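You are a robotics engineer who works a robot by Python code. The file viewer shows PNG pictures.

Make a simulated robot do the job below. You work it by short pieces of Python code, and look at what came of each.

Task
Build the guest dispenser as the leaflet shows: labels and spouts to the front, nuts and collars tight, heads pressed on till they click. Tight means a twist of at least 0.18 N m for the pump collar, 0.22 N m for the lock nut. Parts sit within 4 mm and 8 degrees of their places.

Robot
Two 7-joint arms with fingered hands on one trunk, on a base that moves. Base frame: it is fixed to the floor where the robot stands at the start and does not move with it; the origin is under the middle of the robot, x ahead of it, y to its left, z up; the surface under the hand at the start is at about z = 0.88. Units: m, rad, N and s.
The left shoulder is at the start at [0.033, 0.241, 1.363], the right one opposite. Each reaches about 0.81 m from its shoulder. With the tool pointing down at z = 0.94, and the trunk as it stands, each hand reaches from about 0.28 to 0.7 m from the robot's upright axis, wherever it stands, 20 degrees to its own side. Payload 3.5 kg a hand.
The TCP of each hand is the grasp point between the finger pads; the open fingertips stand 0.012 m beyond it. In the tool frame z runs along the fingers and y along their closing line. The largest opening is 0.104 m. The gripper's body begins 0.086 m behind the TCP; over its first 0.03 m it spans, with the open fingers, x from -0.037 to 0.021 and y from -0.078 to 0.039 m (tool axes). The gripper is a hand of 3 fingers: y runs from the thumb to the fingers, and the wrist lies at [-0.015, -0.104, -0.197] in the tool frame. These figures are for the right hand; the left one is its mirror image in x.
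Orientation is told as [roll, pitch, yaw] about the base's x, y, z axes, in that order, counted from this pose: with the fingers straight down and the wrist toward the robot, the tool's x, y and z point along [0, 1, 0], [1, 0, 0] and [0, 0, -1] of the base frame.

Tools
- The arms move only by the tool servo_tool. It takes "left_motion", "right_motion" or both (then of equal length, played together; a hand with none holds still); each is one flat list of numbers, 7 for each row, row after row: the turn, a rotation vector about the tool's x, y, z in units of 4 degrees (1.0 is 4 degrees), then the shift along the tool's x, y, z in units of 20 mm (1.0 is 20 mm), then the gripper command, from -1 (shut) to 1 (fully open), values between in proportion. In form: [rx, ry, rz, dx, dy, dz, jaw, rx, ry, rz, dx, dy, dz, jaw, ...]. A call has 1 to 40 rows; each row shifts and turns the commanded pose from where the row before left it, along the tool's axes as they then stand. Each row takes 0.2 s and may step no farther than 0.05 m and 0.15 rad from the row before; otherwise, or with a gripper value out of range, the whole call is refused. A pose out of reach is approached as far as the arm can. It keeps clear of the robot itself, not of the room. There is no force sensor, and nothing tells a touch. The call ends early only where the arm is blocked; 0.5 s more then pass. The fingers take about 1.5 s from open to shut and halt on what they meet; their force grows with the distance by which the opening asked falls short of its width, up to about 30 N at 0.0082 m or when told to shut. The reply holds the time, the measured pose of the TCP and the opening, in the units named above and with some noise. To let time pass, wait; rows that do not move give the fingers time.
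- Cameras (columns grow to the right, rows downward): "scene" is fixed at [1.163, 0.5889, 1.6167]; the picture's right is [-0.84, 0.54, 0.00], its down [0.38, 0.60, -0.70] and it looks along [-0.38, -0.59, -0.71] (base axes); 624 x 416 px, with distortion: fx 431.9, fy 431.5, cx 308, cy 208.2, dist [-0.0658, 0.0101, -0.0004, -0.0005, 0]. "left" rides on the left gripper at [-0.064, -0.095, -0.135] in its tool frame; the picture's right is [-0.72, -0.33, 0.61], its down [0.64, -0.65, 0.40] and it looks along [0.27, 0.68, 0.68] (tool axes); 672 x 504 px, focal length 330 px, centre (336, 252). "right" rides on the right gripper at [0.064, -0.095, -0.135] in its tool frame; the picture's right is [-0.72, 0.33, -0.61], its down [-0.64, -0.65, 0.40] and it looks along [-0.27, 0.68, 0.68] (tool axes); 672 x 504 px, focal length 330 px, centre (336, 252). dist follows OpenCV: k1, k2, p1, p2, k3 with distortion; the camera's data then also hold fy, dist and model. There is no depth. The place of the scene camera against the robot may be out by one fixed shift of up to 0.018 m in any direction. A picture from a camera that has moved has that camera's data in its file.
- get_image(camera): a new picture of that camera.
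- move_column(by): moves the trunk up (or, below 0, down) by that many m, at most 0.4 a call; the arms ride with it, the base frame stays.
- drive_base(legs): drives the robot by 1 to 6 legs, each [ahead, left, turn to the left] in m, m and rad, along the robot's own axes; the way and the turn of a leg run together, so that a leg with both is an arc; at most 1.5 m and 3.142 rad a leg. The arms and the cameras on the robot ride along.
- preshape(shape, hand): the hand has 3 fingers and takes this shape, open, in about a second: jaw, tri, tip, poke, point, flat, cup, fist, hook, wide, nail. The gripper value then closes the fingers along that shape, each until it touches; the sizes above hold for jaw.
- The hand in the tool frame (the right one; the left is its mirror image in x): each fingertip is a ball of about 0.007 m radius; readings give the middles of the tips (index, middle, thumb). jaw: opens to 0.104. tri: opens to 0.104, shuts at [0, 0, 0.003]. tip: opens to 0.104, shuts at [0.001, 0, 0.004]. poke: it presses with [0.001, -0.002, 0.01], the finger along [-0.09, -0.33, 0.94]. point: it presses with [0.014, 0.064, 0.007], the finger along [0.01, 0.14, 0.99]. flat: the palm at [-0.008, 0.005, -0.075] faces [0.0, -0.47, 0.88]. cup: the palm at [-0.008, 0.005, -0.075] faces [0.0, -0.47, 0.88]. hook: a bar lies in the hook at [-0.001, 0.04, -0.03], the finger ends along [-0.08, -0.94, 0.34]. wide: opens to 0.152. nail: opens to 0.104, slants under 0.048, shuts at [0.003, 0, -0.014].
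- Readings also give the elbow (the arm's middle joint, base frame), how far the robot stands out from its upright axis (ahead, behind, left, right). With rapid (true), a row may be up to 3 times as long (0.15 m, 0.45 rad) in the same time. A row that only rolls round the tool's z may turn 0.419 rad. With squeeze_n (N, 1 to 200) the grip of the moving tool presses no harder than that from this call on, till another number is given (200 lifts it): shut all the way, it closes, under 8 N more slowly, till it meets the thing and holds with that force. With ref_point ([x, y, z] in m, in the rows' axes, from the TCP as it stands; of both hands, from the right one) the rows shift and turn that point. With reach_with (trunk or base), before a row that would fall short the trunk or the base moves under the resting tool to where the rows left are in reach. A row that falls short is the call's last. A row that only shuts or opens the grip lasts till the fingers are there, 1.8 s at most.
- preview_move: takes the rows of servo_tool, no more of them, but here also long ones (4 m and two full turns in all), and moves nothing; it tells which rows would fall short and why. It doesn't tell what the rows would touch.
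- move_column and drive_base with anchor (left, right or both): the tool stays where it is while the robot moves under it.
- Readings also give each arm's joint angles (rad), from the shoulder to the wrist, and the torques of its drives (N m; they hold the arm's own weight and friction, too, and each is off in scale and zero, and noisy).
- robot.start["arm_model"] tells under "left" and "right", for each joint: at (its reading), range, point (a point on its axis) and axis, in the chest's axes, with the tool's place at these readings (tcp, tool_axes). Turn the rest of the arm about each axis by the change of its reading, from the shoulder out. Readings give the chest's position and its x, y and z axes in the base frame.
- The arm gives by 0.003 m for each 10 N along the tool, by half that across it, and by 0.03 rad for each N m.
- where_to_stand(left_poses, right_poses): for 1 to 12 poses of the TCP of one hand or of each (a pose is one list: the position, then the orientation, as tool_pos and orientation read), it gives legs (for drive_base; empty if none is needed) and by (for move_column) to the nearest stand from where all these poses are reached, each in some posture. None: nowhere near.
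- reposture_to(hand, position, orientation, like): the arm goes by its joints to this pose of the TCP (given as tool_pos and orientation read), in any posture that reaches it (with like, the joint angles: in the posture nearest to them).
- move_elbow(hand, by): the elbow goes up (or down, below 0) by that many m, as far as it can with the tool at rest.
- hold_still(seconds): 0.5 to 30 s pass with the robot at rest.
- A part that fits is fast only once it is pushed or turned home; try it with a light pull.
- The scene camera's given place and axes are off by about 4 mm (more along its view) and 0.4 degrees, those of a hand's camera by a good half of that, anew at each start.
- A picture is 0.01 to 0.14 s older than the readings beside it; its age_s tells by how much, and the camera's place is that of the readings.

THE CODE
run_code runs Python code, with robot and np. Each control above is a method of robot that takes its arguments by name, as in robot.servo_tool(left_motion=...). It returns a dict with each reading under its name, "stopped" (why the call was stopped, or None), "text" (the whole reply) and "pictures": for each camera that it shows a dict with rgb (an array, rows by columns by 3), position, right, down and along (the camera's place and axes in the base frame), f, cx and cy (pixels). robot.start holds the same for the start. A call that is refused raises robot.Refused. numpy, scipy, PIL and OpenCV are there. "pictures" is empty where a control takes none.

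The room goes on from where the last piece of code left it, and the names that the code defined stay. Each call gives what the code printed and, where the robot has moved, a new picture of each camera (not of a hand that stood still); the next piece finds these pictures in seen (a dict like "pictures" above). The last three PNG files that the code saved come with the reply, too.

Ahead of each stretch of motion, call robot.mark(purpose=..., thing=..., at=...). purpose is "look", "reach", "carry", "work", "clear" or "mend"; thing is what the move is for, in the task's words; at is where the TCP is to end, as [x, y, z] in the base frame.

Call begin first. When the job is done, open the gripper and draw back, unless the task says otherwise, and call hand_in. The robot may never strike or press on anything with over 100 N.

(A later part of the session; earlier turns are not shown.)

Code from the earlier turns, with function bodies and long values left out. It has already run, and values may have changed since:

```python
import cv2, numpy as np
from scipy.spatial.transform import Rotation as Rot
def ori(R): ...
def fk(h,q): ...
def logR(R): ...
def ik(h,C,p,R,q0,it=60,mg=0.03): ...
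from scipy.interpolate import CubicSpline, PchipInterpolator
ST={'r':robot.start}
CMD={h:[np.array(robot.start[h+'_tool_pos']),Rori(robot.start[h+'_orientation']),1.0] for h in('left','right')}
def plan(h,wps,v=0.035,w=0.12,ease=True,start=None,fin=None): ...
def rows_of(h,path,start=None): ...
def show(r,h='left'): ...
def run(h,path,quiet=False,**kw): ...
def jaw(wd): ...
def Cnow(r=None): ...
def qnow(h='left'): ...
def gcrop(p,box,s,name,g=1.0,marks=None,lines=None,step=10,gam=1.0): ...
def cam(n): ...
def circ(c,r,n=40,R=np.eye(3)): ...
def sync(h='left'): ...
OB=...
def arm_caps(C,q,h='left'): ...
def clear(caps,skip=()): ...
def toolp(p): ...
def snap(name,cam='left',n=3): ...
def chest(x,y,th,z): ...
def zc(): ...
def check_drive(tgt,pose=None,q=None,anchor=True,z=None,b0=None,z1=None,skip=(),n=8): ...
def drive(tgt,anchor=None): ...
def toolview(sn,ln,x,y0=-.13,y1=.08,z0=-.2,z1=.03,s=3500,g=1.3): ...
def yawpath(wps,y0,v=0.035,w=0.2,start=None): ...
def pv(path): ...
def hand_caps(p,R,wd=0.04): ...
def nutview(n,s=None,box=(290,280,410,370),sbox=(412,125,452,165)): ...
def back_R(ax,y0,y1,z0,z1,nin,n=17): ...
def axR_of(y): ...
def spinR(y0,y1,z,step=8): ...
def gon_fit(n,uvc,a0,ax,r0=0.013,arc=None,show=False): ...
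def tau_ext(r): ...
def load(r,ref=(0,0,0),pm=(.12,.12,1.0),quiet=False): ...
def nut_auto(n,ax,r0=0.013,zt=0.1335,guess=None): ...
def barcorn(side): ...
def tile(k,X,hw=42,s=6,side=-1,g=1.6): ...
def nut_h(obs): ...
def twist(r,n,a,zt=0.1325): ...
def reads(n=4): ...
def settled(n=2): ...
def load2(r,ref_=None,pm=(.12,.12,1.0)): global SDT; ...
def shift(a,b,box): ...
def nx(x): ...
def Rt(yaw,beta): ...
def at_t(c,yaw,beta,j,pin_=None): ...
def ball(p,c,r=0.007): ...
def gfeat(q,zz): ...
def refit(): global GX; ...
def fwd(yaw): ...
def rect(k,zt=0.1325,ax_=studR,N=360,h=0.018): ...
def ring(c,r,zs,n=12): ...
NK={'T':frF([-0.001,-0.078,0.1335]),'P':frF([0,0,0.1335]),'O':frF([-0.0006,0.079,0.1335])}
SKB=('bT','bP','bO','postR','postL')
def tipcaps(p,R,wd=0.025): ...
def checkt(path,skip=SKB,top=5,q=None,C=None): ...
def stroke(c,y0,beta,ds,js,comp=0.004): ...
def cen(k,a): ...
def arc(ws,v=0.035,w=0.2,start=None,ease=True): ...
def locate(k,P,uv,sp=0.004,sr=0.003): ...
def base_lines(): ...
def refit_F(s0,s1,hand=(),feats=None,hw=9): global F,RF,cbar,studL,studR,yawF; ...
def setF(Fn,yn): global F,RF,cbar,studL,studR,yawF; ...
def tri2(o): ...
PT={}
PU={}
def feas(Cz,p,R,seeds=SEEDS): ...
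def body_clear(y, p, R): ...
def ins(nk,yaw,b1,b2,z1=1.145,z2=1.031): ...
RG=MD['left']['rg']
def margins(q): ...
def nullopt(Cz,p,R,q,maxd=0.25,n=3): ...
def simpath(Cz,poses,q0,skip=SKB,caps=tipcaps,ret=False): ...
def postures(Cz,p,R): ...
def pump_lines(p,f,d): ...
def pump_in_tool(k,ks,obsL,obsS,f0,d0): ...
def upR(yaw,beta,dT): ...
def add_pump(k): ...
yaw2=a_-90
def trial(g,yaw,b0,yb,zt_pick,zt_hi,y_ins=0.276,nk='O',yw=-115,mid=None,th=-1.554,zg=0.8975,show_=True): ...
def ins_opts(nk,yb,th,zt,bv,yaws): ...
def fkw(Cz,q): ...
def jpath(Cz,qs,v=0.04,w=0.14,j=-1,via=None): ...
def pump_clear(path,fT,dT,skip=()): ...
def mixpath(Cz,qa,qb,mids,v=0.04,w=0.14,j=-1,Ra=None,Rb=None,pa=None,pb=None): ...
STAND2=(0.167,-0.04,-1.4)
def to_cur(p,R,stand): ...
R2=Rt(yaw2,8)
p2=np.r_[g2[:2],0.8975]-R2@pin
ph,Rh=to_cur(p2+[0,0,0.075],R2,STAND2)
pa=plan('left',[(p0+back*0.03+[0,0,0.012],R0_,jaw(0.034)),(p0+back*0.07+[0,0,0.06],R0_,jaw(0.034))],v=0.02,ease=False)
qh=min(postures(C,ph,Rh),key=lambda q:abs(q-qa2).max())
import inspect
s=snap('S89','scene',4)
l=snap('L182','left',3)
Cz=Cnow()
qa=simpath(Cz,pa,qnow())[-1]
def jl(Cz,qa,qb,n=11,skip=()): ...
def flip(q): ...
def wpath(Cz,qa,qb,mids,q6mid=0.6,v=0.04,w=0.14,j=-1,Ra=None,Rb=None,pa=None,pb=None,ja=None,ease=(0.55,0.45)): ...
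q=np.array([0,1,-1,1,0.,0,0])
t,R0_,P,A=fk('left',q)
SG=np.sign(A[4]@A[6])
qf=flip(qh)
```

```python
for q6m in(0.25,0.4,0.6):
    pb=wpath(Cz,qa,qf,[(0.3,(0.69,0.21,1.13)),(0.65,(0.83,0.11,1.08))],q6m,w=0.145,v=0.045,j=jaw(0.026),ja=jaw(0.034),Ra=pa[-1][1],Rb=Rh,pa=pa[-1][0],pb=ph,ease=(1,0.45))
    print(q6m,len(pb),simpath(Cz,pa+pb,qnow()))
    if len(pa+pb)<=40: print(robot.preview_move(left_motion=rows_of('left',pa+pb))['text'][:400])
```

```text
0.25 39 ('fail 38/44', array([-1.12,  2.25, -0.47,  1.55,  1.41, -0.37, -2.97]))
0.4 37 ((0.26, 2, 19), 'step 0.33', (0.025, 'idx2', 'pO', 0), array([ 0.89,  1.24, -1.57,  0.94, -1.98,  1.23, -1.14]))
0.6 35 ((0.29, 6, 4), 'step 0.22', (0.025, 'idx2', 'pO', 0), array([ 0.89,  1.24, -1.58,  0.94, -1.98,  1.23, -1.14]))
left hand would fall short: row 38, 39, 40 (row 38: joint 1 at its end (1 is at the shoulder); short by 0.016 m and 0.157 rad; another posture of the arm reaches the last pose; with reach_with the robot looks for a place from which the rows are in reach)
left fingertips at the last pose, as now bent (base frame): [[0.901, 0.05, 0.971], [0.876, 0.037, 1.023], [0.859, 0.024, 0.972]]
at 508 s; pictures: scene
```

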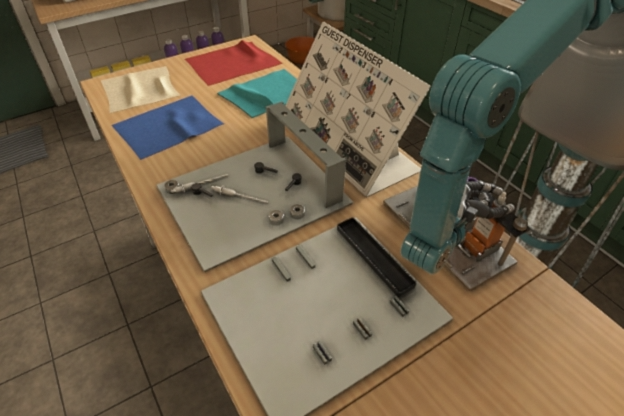

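```python
def thin(path,n=40):
    if len(path)<=n: return path
    return [path[i] for i in np.unique(np.round(np.linspace(0,len(path)-1,n)).astype(int))]
def pvx(path): return robot.preview_move(left_motion=rows_of('left',thin(path)))['text'].split('\n')[0][:200]
for mids in ([(0.3,(0.69,0.21,1.13)),(0.65,(0.83,0.11,1.08))],[(0.3,(0.69,0.14,1.13)),(0.65,(0.83,0.03,1.08))],[(0.3,(0.66,0.12,1.12)),(0.65,(0.80,-0.02,1.09))]):
  for q6m in(0.6,0.8,1.0,1.2):
    pb=wpath(Cz,qa,qf,mids,q6m,w=0.145,v=0.045,j=jaw(0.026),ja=jaw(0.034),Ra=pa[-1][1],Rb=Rh,pa=pa[-1][0],pb=ph,ease=(1,0.45))
    print(q6m,len(pb),simpath(Cz,pa+pb,qnow())); print('    ',pvx(pa+pb))
```

```text
0.6 35 ((0.29, 6, 4), 'step 0.22', (0.025, 'idx2', 'pO', 0), array([ 0.89,  1.24, -1.58,  0.94, -1.98,  1.23, -1.14]))
     left hand would fall short: row 38, 39, 40 (row 38: joint 1 at its end (1 is at the shoulder); short by 0.016 m and 0.157 rad; another posture of the arm reaches the last pose; with reach_with the rob
0.8 33 ((0.29, 6, 4), 'step 0.20', (0.025, 'idx2', 'pO', 0), array([ 0.88,  1.24, -1.57,  0.94, -1.99,  1.23, -1.14]))
     left hand would fall short: row 35, 36, 37, 38 (row 35: joint 1 at its end (1 is at the shoulder); short by 0.004 m and 0.035 rad; another posture of the arm reaches the last pose; with reach_with the
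1.0 32 ((0.29, 6, 4), 'step 0.20', (0.025, 'idx2', 'pO', 0), array([ 0.88,  1.24, -1.57,  0.94, -1.99,  1.23, -1.14]))
     every row is in reach
1.2 31 ('fail 30/36', array([-1.12,  1.92,  0.01,  1.1 , -1.09,  1.06, -0.89]))
     every row is in reach
0.6 35 ((0.29, 6, 4), 'step 0.17', (0.025, 'idx2', 'pO', 0), array([ 0.89,  1.24, -1.58,  0.94, -1.98,  1.22, -1.14]))
     left hand would fall short: row 37, 38, 39, 40 (row 37: joint 1 at its end (1 is at the shoulder); short by 0.01 m and 0.105 rad; another posture of the arm reaches the last pose; with reach_with the 
0.8 33 ((0.29, 6, 4), 'step 0.16', (0.025, 'idx2', 'pO', 0), array([ 0.88,  1.24, -1.56,  0.94, -1.99,  1.23, -1.14]))
     left hand would fall short: row 35, 36, 37, 38 (row 35: joint 1 at its end (1 is at the shoulder); short by 0.013 m and 0.14 rad; another posture of the arm reaches the last pose; with reach_with the 
1.0 32 ('fail 31/37', array([-1.12,  1.99, -0.  ,  1.15, -1.14,  0.95, -0.76]))
     every row is in reach
1.2 31 ('fail 22/36', array([-1.12,  2.04, -0.  ,  0.92, -0.53,  1.52, -0.12]))
     every row is in reach
0.6 35 ((0.29, 6, 4), 'step 0.17', (0.025, 'idx2', 'pO', 0), array([ 0.88,  1.24, -1.57,  0.94, -1.99,  1.23, -1.14]))
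     left hand would fall short: row 36, 37, 38, 39, 40 (row 36: joint 1 at its end (1 is at the shoulder); short by 0.003 m and 0.035 rad; another posture of the arm reaches the last pose; with reach_with
0.8 33 ((0.29, 6, 4), 'step 0.25', (0.025, 'idx2', 'pO', 0), array([ 0.89,  1.24, -1.58,  0.94, -1.98,  1.22, -1.14]))
     left hand would fall short: row 34, 35, 36, 37, 38 (row 34: joint 1 at its end (1 is at the shoulder); short by 0.008 m and 0.07 rad; another posture of the arm reaches the last pose; with reach_with 
1.0 32 ('fail 30/37', array([-1.12,  2.11, -0.  ,  1.12, -0.96,  1.02, -0.67]))
     every row is in reach
1.2 31 ('fail 21/36', array([-1.12,  2.14, -0.  ,  1.  , -0.4 ,  1.52,  0.09]))
     every row is in reach
at 508 s; pictures: scene
```

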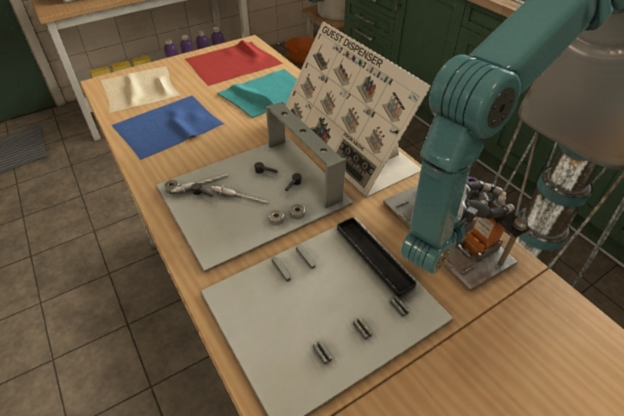

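```python
print(np.round(R2,3), zc())
for z in(1.421,1.39):
  for st in[(0.167,-0.04,-1.4),(0.167,-0.07,-1.4),(0.167,-0.04,-1.3),(0.167,-0.08,-1.3),(0.167,0.0,-1.4)]:
    C2=chest(*st,z)
    q,ok=ik('left',C2,p2,R2,[0.52,1.09,-0.99,0.76,0.89,-1.24,1.9]); q=nullopt(C2,p2,R2,q,maxd=1,n=8) if ok else q
    out=[]
    for k in'PT':
        for yw in(-115,-128):
            for zz in(1.0335,1.144):
                pp=np.r_[NK[k][:2],zz]; RR=Rt(yw,-76); qq,o=ik('left',C2,pp,RR,[-0.36,1.73,-1.78,1.66,-0.07,1.38,0.82]); qq=nullopt(C2,pp,RR,qq,maxd=1,n=6) if o else qq
                out.append(round(float(margins(qq).min()),2) if o else None)
    print(z,st,ok,np.round(q,2),out)
```

```text
[[-0.639  0.764 -0.09 ]
 [ 0.756  0.646  0.106]
 [ 0.139  0.    -0.99 ]] 1.4212
1.421 (0.167, -0.04, -1.4) True [ 0.51  0.87 -0.63  0.44  0.57 -1.17  1.73] [0.35, 0.44, 0.55, 0.63, 0.51, 0.56, 0.63, 0.65]
1.421 (0.167, -0.07, -1.4) True [ 0.43  1.03 -0.91  0.65  0.86 -1.14  1.86] [0.28, 0.4, 0.51, 0.61, 0.47, 0.53, 0.61, 0.68]
1.421 (0.167, -0.04, -1.3) False [ 0.76  0.74 -1.02  0.24  0.74 -1.09  1.7 ] [0.4, 0.48, 0.55, 0.62, 0.54, 0.58, 0.61, 0.62]
1.421 (0.167, -0.08, -1.3) True [ 0.56  0.88 -0.81  0.53  0.65 -1.18  1.76] [0.31, 0.42, 0.51, 0.61, 0.49, 0.54, 0.6, 0.65]
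1.421 (0.167, 0.0, -1.4) False [ 0.79  0.71 -0.92  0.06  0.7  -1.05  1.63] [0.43, 0.5, 0.59, 0.65, 0.56, 0.6, 0.65, 0.59]
1.39 (0.167, -0.04, -1.4) True [ 0.52  1.09 -0.99  0.76  0.89 -1.24  1.9 ] [0.39, 0.44, 0.59, 0.64, 0.54, 0.55, 0.66, 0.57]
1.39 (0.167, -0.07, -1.4) True [ 0.41  1.18 -0.98  0.88  0.94 -1.2   1.95] [0.33, 0.4, 0.55, 0.62, 0.5, 0.52, 0.65, 0.62]
1.39 (0.167, -0.04, -1.3) True [ 0.72  0.92 -1.06  0.59  0.8  -1.25  1.81] [0.44, 0.47, 0.59, 0.62, 0.57, 0.57, 0.64, 0.54]
1.39 (0.167, -0.08, -1.3) True [ 0.61  1.07 -1.09  0.81  0.88 -1.23  1.9 ] [0.36, 0.43, 0.56, 0.61, 0.52, 0.53, 0.63, 0.6]
1.39 (0.167, 0.0, -1.4) True [ 0.68  0.92 -0.96  0.49  0.79 -1.24  1.78] [0.46, 0.49, 0.62, 0.65, 0.59, 0.58, 0.67, 0.51]
at 508 s; pictures: none, as the robot has not moved
```

```python
STAND2=(0.167,-0.075,-1.4); C2=chest(*STAND2,zc())
q2,ok=ik('left',C2,p2,R2,[0.43,1.03,-0.91,0.65,0.86,-1.14,1.86]); q2=nullopt(C2,p2,R2,q2,maxd=1,n=8)
ph2=p2+[0,0,0.075]-0*R2[:,2]; qh2,ok=ik('left',C2,ph2,R2,q2); qh2=nullopt(C2,ph2,R2,qh2,maxd=1,n=8); print(np.round(q2,2),np.round(qh2,2))
qa=np.array(qa)
for u,dz in((0.42,0.15),):
    qm=qa+(qh2-qa)*u; pm,Rm=fkw(Cz,qm); print('raw',pm); pm=np.array([0.76,0.12,1.07])
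    pb=mixpath(Cz,qa,qm,[(0.5,(0.665,0.21,1.115))],j=jaw(0.026),Ra=pa[-1][1],Rb=Rm,pa=pa[-1][0],pb=pm)
    sp=simpath(Cz,pa+pb,qnow()); print(len(pb),sp,pv(pa+pb))
    Cx,qx,px,Rx=check_drive(STAND2,pose=(pm,Rm),q=sp[-1],anchor=False)
    jl(C2,qx,qh2)
```

```text
[ 0.41  1.04 -0.91  0.67  0.87 -1.14  1.87] [ 0.48  1.34 -1.11  1.08  1.04 -1.25  2.01]
raw [0.7351 0.0489 0.9192]
11 ((0.29, 6, 4), 'step 0.15', (0.025, 'idx2', 'pO', 0), array([ 0.12,  1.93, -1.53,  1.57,  0.79,  0.68,  1.59])) every row is in reach
  drive: worst (0.063, 'mid2', 'legL', np.float64(0.161), True) max x 0.167 ik True q [ 0.13  1.94 -1.54  1.58  0.8   0.69  1.57] tool [ 0.7768 -0.1384  1.07  ]
  u 0.0 [ 0.777 -0.138  1.07 ] z axis [-0.5  -0.14 -0.85] (0.077, 'th', 'beam')
  u 0.1 [ 0.81  -0.151  1.045] z axis [-0.42 -0.14 -0.9 ] (0.075, 'th', 'beam')
  u 0.2 [ 0.843 -0.163  1.025] z axis [-0.33 -0.14 -0.93] (0.087, 'th', 'beam')
  u 0.3 [ 0.872 -0.172  1.01 ] z axis [-0.25 -0.13 -0.96] (0.106, 'th', 'beam')
  u 0.4 [ 0.897 -0.178  0.998] z axis [-0.18 -0.12 -0.98] (0.125, 'th', 'beam')
  u 0.5 [ 0.917 -0.181  0.99 ] z axis [-0.13 -0.1  -0.99] (0.142, 'th', 'beam')
  u 0.6 [ 0.931 -0.181  0.984] z axis [-0.08 -0.07 -0.99] (0.143, 'wrist', 'beam')
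  u 0.7 [ 0.937 -0.178  0.979] z axis [-0.05 -0.04 -1.  ] (0.14, 'wrist', 'beam')
  u 0.8 [ 0.936 -0.175  0.976] z axis [-0.05  0.01 -1.  ] (0.137, 'wrist', 'beam')
  u 0.9 [ 0.927 -0.17   0.975] z axis [-0.06  0.06 -1.  ] (0.133, 'wrist', 'beam')
  u 1.0 [ 0.91  -0.166  0.976] z axis [-0.09  0.11 -0.99] (0.127, 'wrist', 'beam')
at 508 s; pictures: scene
```

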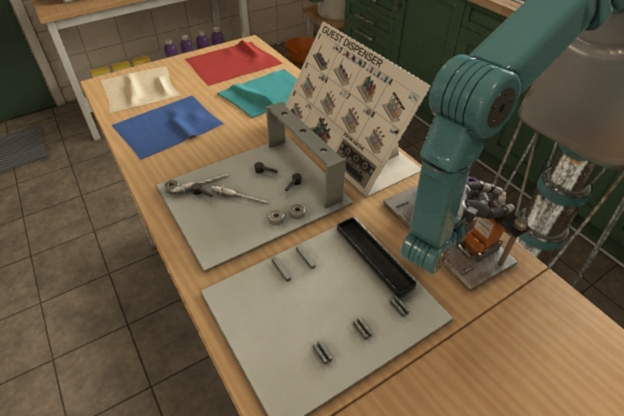

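```python
robot.mark(purpose='clear',thing='pump in the orange bottle',at=[float(x) for x in pm])
r=run('left',pa+pb); print(np.round(qnow(),2))
s=snap('S90','scene',4)
gcrop(s,(380,140,560,300),6,'a.png',g=1.3,lines=[circ(NK[k],0.012) for k in 'TPO'])
```

```text
t 512.0 stop: None | left [0.7584 0.1197 1.0697] [-0.515  0.215 -1.079] w 0.0268 | err mm [-1.6 -0.3 -0.3] mrad [-0.  6.  5.]
   q [-0.229, 1.948, -1.332, 1.576, 1.019, 0.785, 1.459] tau [2.19, 13.0, 0.15, -1.94, 0.31, 0.63, 0.01] el [0.6984, 0.2337, 1.503] chest [0.1669, 0.2717, 1.4212]
[-0.23  1.95 -1.33  1.58  1.02  0.78  1.46]
at 512 s; pictures: scene, left, a.png
```

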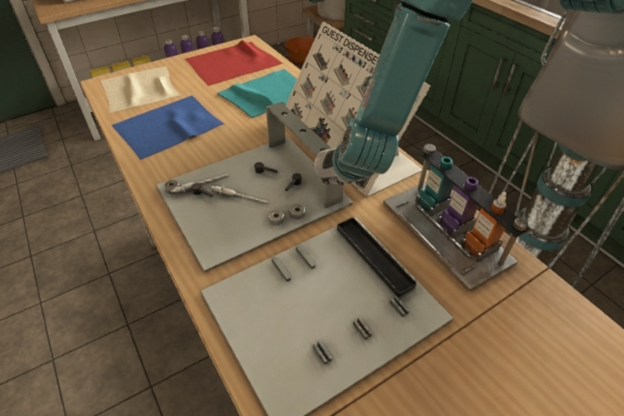

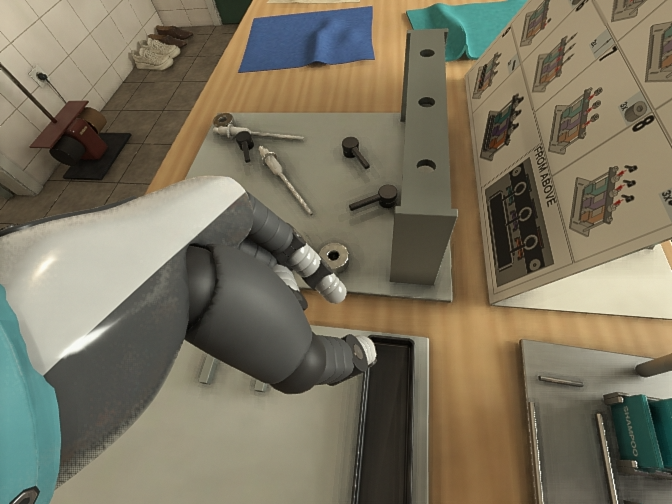

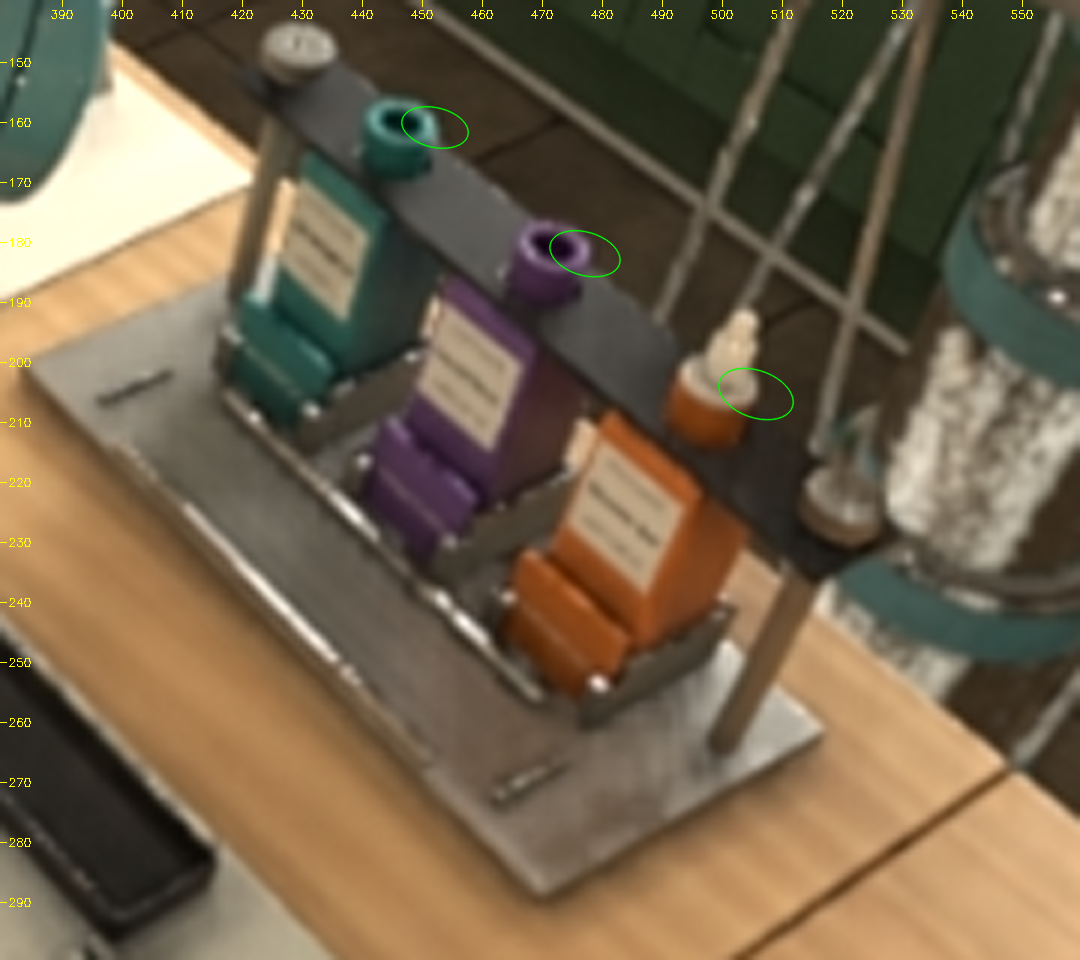

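```python
snap('L183','left',3)
Cx,qx,px,Rx=check_drive(STAND2,anchor=False)
jl(C2,qx,qh2,6)
robot.mark(purpose='reach',thing='second pump',at=[float(x) for x in ph2])
r=drive(STAND2)
print(np.round(qnow(),2))
```

```text
  drive: worst (0.063, 'mid2', 'legL', np.float64(0.161), True) max x 0.167 ik True q [-0.23  1.95 -1.35  1.58  1.02  0.8   1.45] tool [ 0.7768 -0.1384  1.07  ]
  u 0.0 [ 0.777 -0.138  1.07 ] z axis [-0.5  -0.14 -0.85] (0.077, 'th', 'beam')
  u 0.2 [ 0.835 -0.148  1.021] z axis [-0.36 -0.12 -0.92] (0.08, 'th', 'beam')
  u 0.4 [ 0.886 -0.156  0.988] z axis [-0.23 -0.1  -0.97] (0.115, 'th', 'beam')
  u 0.6 [ 0.919 -0.16   0.971] z axis [-0.13 -0.05 -0.99] (0.134, 'wrist', 'beam')
  u 0.8 [ 0.928 -0.162  0.967] z axis [-0.08  0.02 -1.  ] (0.131, 'wrist', 'beam')
  u 1.0 [ 0.91  -0.166  0.976] z axis [-0.09  0.11 -0.99] (0.127, 'wrist', 'beam')
base [0.1652, -0.0696, -1.408]
t 514.6 stop: None | left [ 0.7731 -0.1404  1.0688] [-0.513  0.213 -0.934] w 0.0268 | err mm [0. 0. 0.] mrad [0. 0. 0.]
   q [-0.227, 1.948, -1.332, 1.576, 1.019, 0.785, 1.457] tau [1.72, 12.45, 0.52, -2.1, 0.17, 0.63, 0.08] el [0.6957, -0.034, 1.5005] chest [0.1663, -0.0758, 1.4211]
[-0.23  1.95 -1.33  1.58  1.02  0.78  1.46]
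at 515 s; pictures: scene, right, left
```

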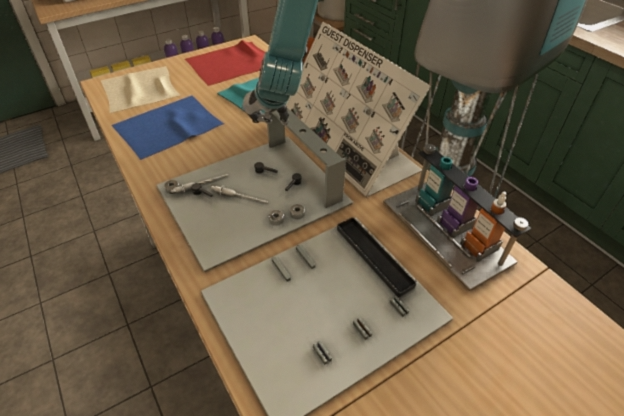

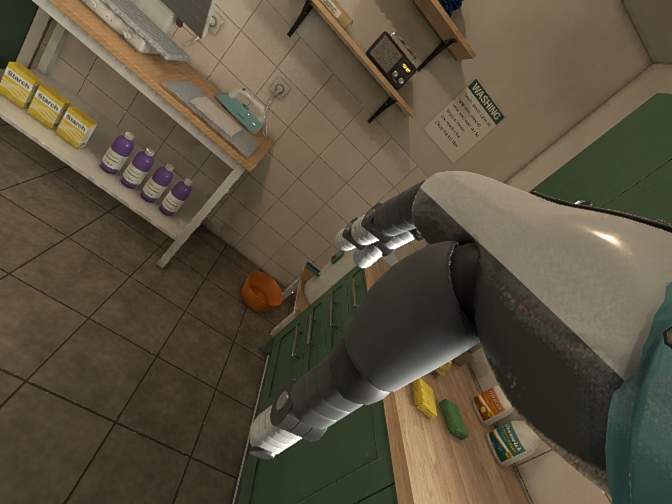

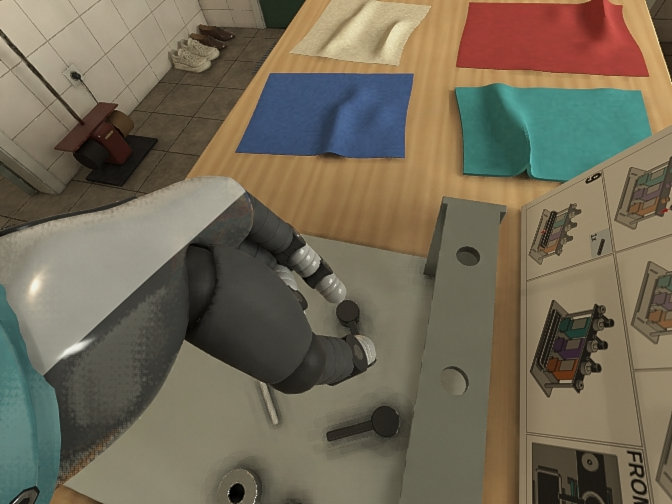

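```python
snap('L184','left',3); snap('S91','scene',4)
def repose(p,R,like):
    r=robot.reposture_to(hand='left',position=[float(x) for x in p],orientation=[float(x) for x in ori(R)],like=[float(x) for x in like]); ST['r']=r
    CMD['left']=[np.array(p,float),R.copy(),CMD['left'][2]]; show(r); 
    if r['stopped']: print(r['text'])
    return r
print(ori(CMD['left'][1]))
Cz=Cnow(); qh2,ok=ik('left',Cz,ph2,R2,qh2); qh2=nullopt(Cz,ph2,R2,qh2,maxd=1,n=8); print(ok,np.round(qh2,2))
r=repose(ph2,R2,qh2); print(r['text'][:600])
```

```text
[-0.513  0.213 -0.934]
True [ 0.49  1.32 -1.11  1.04  1.04 -1.25  2.  ]
t 517.6 stop: None | left [ 0.9112 -0.1678  0.9743] [ 0.137 -0.002  0.704] w 0.0268 | err mm [ 0.9 -1.4 -1.6] mrad [-1. -3.  2.]
   q [0.468, 1.312, -1.068, 1.035, 1.026, -1.26, 1.993] tau [4.8, 12.41, 3.57, -1.02, -0.4, -0.31, 0.13] el [0.6995, -0.0648, 1.3351] chest [0.1662, -0.0757, 1.422]
time_s: 517.6
left_tool_pos: [0.9112, -0.1678, 0.9743]
left_orientation: [0.137, -0.002, 0.704]
left_grip_width: 0.0268
left_shape: tip
left_fingertips: [[0.0001, 0.0202, 0.0047], [0.0098, -0.0039, -0.0475], [0.0003, -0.0206, 0.0032]]
left_joint angles: [0.468, 1.312, -1.068, 1.035, 1.026, -1.26, 1.993]
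left_joint torques: [4.8, 12.41, 3.57, -1.02, -0.4, -0.31, 0.13]
left_elbow: [0.6995, -0.0648, 1.3351]
right_tool_pos: [-0.1134, -0.5806, 1.2562]
right_orientation: [-0.005, -0.417, -1.657]
right_grip_width: 0.1038
right_shape: jaw
right_fingertips: [[0.0051, 0.0595, 0.0032], [-0.0114, 0.0593,
at 518 s; pictures: scene, left
```

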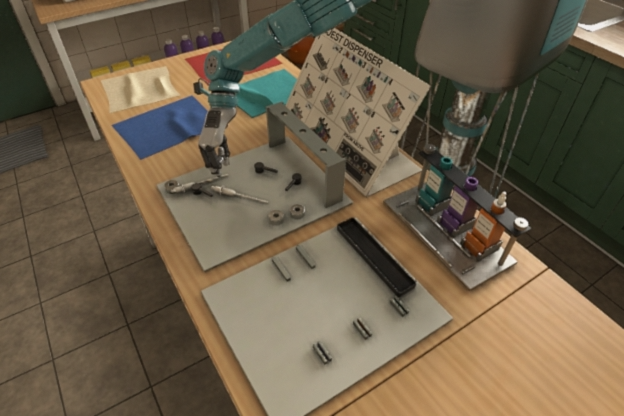

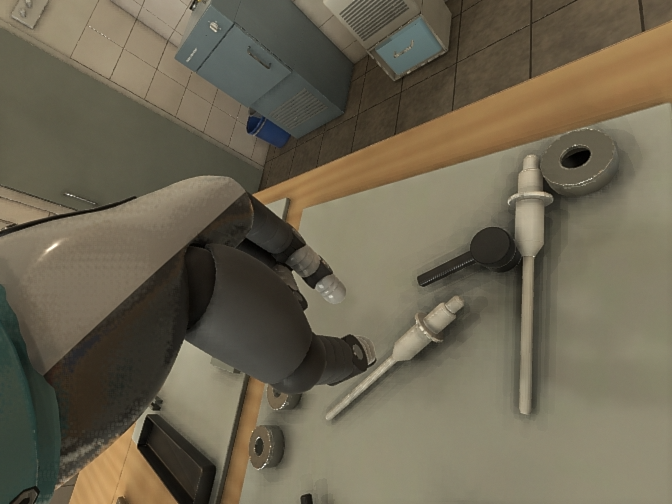

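```python
snap('L185','left',4); p=cam('L185')
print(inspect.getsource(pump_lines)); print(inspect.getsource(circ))
L=pump_lines(PU['2'][0],PU['2'][1],p) if len(inspect.signature(pump_lines).parameters)>=3 else pump_lines(PU['2'][0],PU['2'][1])
```

```text
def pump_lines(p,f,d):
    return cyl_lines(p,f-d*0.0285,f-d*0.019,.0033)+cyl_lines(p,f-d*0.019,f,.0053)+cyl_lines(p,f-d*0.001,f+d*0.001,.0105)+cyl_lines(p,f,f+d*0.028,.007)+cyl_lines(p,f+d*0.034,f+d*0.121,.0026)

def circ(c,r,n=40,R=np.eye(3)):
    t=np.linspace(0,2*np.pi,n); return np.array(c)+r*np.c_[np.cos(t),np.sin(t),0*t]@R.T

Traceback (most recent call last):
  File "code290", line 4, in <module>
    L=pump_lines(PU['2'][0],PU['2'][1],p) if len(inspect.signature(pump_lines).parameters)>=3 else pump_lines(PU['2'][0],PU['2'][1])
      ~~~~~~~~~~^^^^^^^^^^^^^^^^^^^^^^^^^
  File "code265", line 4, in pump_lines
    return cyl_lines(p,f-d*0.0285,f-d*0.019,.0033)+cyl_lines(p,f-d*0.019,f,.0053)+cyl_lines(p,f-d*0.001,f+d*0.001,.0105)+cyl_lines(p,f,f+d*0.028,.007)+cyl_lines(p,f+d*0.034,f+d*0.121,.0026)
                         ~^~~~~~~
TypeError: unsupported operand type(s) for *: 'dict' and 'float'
at 518 s; pictures: none, as the robot has not moved
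```

```python
L=pump_lines(p,*PU['2'][:2])+pump_lines(p,*PU['3'][:2])+[circ(PT['c3'],0.016),circ(PT['h3'],0.0115)]
gcrop(p,(310,110,640,440),3.6,'a.png',lines=L)
gcrop(p,(380,280,480,380),10,'b.png',lines=L,step=5)
```

```text
at 518 s; pictures: a.png, b.png
```

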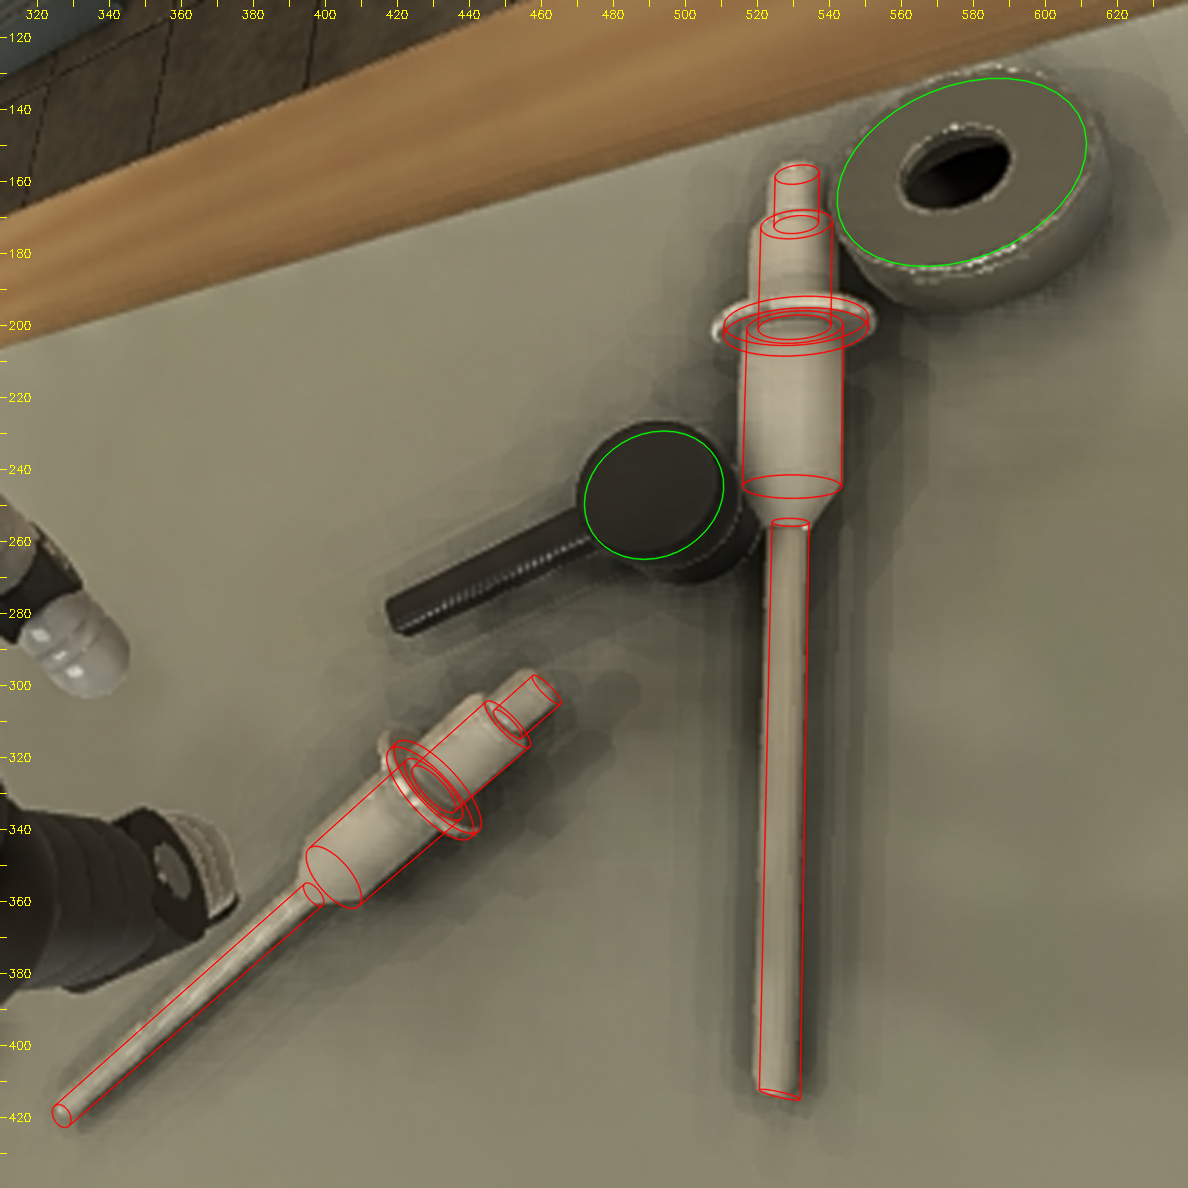

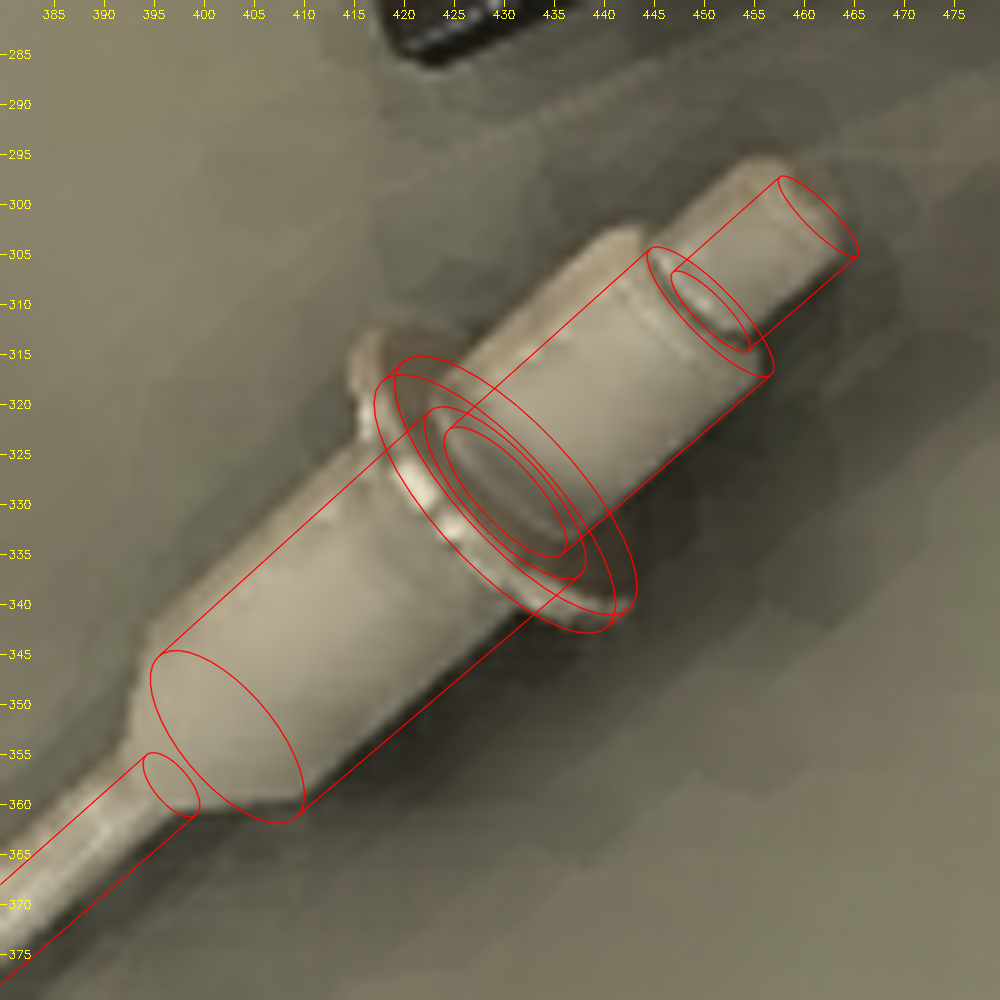

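```python
sync(); print(CMD['left'][0])
robot.mark(purpose='reach',thing='second pump',at=[float(x) for x in p2])
path=plan('left',[(p2+[0,0,0.025],R2,jaw(0.026)),(p2+[0,0,0.0005],R2,jaw(0.026))],v=0.02)
print(pv(path)); r=run('left',path)
snap('L186','left',3); p=cam('L186')
gcrop(p,(240,200,480,440),4.5,'a.png',lines=pump_lines(p,*PU['2'][:2]))
```

```text
[ 0.9112 -0.1678  0.9743]
every row is in reach
t 519.1 stop: None | left [ 0.9081 -0.166   0.903 ] [0.139 0.003 0.697] w 0.0268 | err mm [-2.2  0.4  1.6] mrad [-2.  2. -5.]
   q [0.483, 1.054, -1.072, 0.649, 0.967, -1.11, 1.883] tau [5.51, 11.68, 2.13, -1.13, -0.53, -0.18, 0.14] el [0.6666, -0.1011, 1.2753] chest [0.1661, -0.0757, 1.422]
at 519 s; pictures: scene, left, a.png
```

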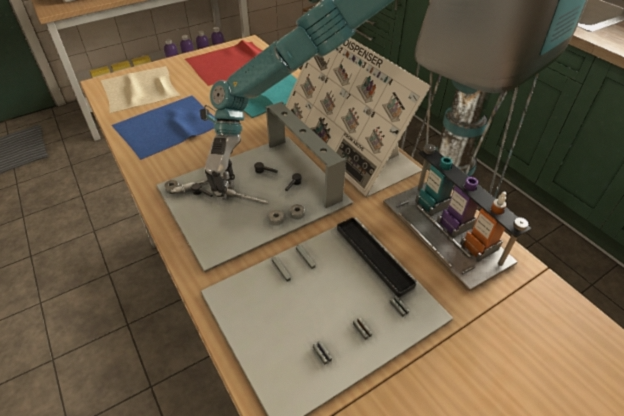

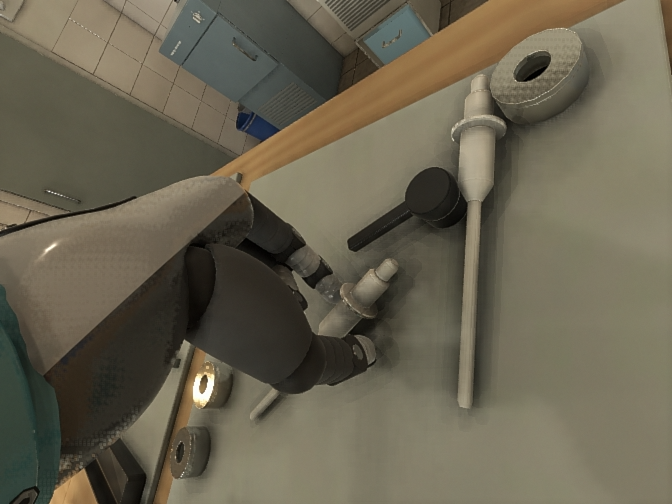

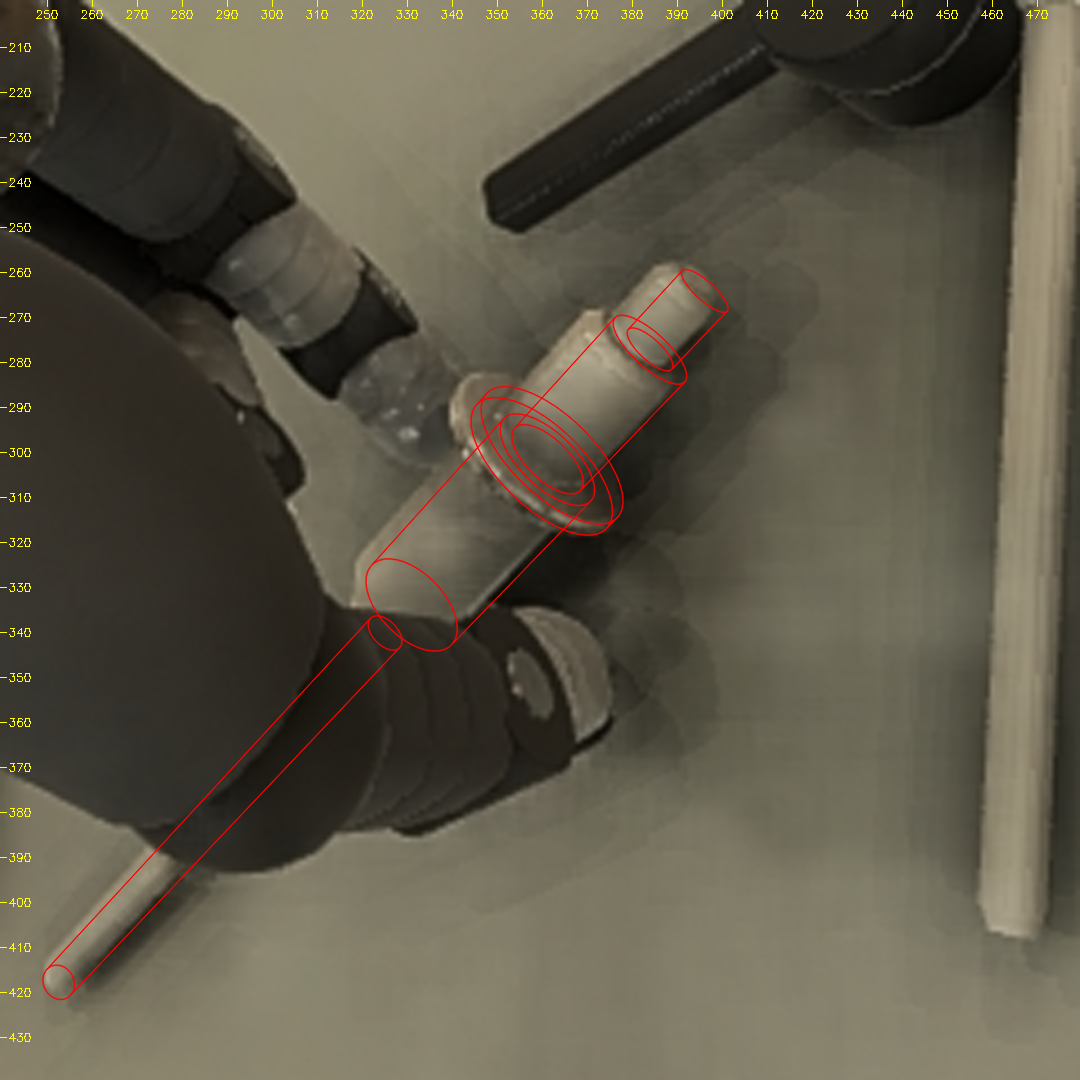

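```python
t,R=toolp(p); print(t)
tgt=p2+R2[:,1]*0.0012+[0,0,0.0002]; e=tgt-t; print(e*1e3)
pc=CMD['left'][0]+e
robot.mark(purpose='reach',thing='second pump',at=[float(x) for x in tgt])
r=run('left',[(pc,R2,jaw(0.024)),(pc,R2,jaw(0.022)),(pc,R2,-1)],squeeze_n=8)
print(r['left_fingertips'])
snap('L187','left',3); p=cam('L187')
gcrop(p,(240,200,480,440),4.5,'a.png',lines=pump_lines(p,*PU['2'][:2]))
```

```text
[ 0.908  -0.1663  0.9033]
[ 3.2446  0.7188 -2.1458]
t 521.0 stop: None | left [ 0.9129 -0.1653  0.901 ] [0.139 0.002 0.697] w 0.0119 | err mm [-0.7  0.4  1.7] mrad [-2.  1. -5.]
   q [0.496, 1.031, -1.068, 0.593, 0.967, -1.096, 1.852] tau [6.17, 10.72, 2.14, -1.35, -0.44, -0.15, 0.09] el [0.6657, -0.1084, 1.269] chest [0.1661, -0.0758, 1.422]
[[-0.0012, 0.0113, 0.0042], [0.0092, -0.0031, -0.0521], [-0.0004, -0.012, 0.0031]]
at 521 s; pictures: scene, left, a.png
```

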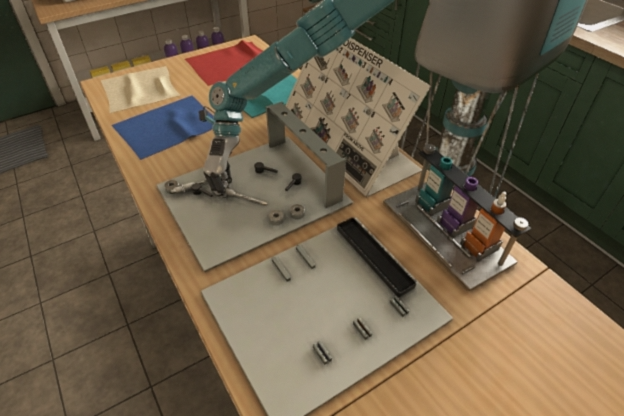

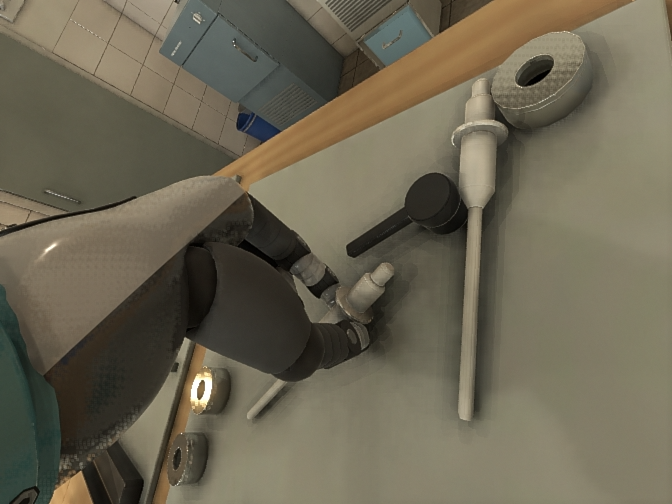

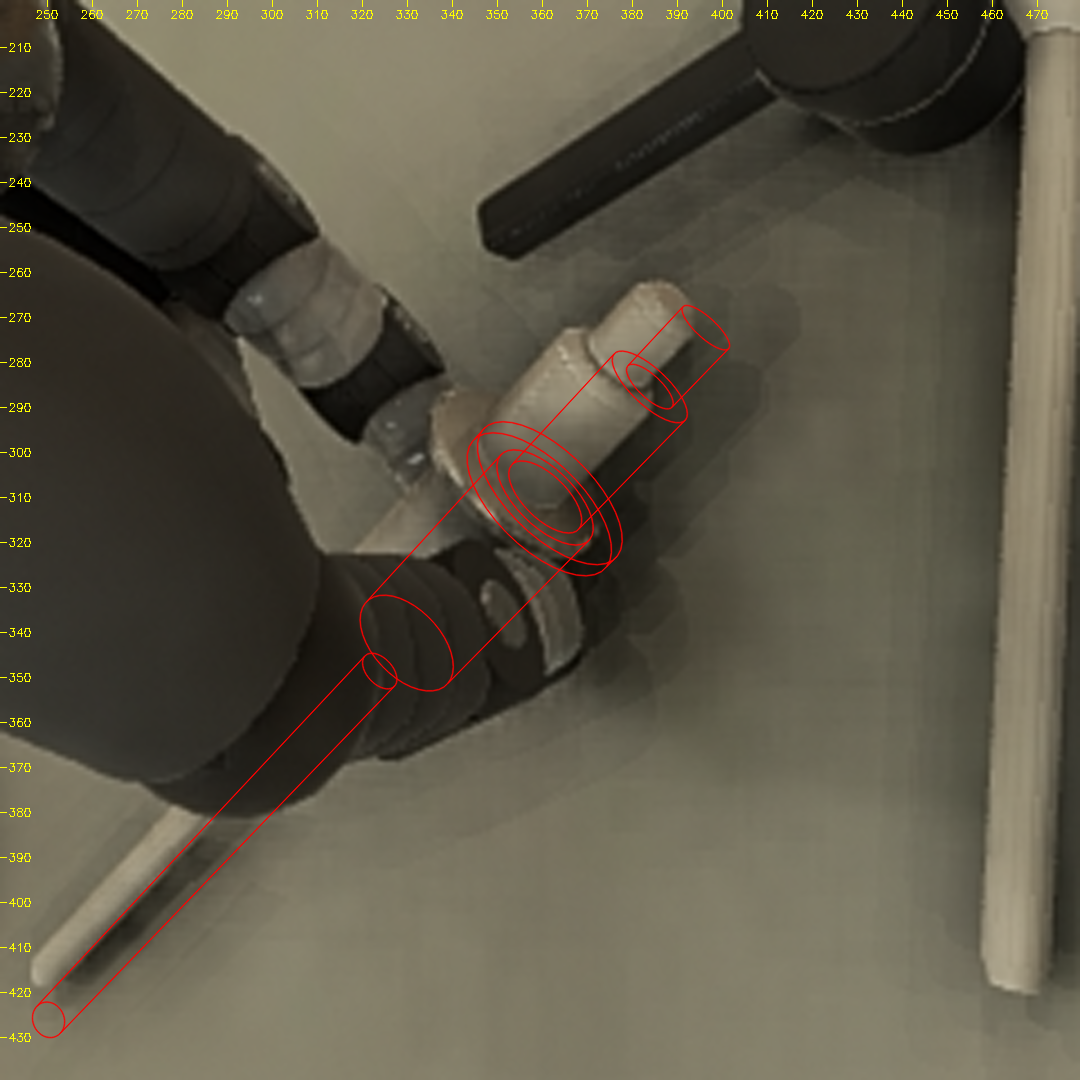

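```python
d0=R2.T@PU['2'][1]; print(d0)
fT2,dT2=pump_in_tool('L187',None,{'top':(388,266.5),'sh':(375,281),'fl':(354.5,304),'tip':(251,415)},{},np.array([-0.012,-0.0003,0.001]),d0)
t,R=toolp(p)
gcrop(p,(240,240,420,440),5,'a.png',lines=pump_lines(p,t+R@fT2,R@dT2))
bI=-90+np.degrees(np.arctan2(dT2[2],dT2[0])); print('beta upright',bI)
Cz=Cnow()
for k in 'PT':
  for yw in(-115,-125,-135):
    RI=upR(yw,bI,dT2); out=[]
    for zz in(1.0335,1.144):
        pp=np.r_[NK[k][:2],zz]; qq,o=ik('left',Cz,pp,RI,[-0.36,1.73,-1.78,1.66,-0.07,1.38,0.82]); qq=nullopt(Cz,pp,RI,qq,maxd=1,n=6)
        out.append((o,np.round(qq,2),clear(tipcaps(pp,RI,0.034)+arm_caps(Cz,qq),SKB)[0]))
    print(k,yw,out)
```

```text
[ 0.9788 -0.      0.205 ]
flange [-10.7  -0.   -1.8] dir [0.968 0.032 0.249] res [-0.1  0.8  1.1 -1.1 -1.1  0.3  0.2  0.1]
beta upright -75.5614443706155
P -115 [(True, array([-0.57,  1.11, -1.56,  0.82,  0.16,  1.7 ,  0.9 ]), (0.016, 'idx2', 'nP')), (True, array([-0.51,  1.46, -1.84,  1.33,  0.22,  1.59,  0.67]), (0.102, 'th', 'pO'))]
P -125 [(True, array([-0.43,  1.21, -1.66,  1.01,  0.04,  1.52,  0.91]), (0.014, 'midt', 'bar')), (True, array([-0.44,  1.56, -1.8 ,  1.46,  0.05,  1.42,  0.75]), (0.106, 'th', 'pO'))]
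P -135 [(True, array([-0.31,  1.29, -1.69,  1.18, -0.13,  1.36,  0.97]), (0.014, 'midt', 'bar')), (True, array([-0.36,  1.64, -1.76,  1.6 , -0.14,  1.27,  0.86]), (0.11, 'th', 'pO'))]
T -115 [(True, array([-0.38,  1.29, -1.6 ,  1.17,  0.15,  1.51,  1.03]), (0.015, 'midt', 'bar')), (True, array([-0.33,  1.64, -1.78,  1.59,  0.15,  1.46,  0.89]), (0.061, 'idx', 'leaflet'))]
T -125 [(True, array([-0.27,  1.35, -1.62,  1.28, -0.03,  1.4 ,  1.1 ]), (0.014, 'midt', 'bar')), (True, array([-0.25,  1.7 , -1.73,  1.68, -0.04,  1.34,  1.  ]), (0.055, 'idx', 'leaflet'))]
T -135 [(True, array([-0.19,  1.39, -1.6 ,  1.39, -0.23,  1.3 ,  1.21]), (0.013, 'midt', 'bar')), (True, array([-0.23,  1.75, -1.63,  1.78, -0.23,  1.25,  1.14]), (0.05, 'idx', 'leaflet'))]
at 521 s; pictures: a.png
```

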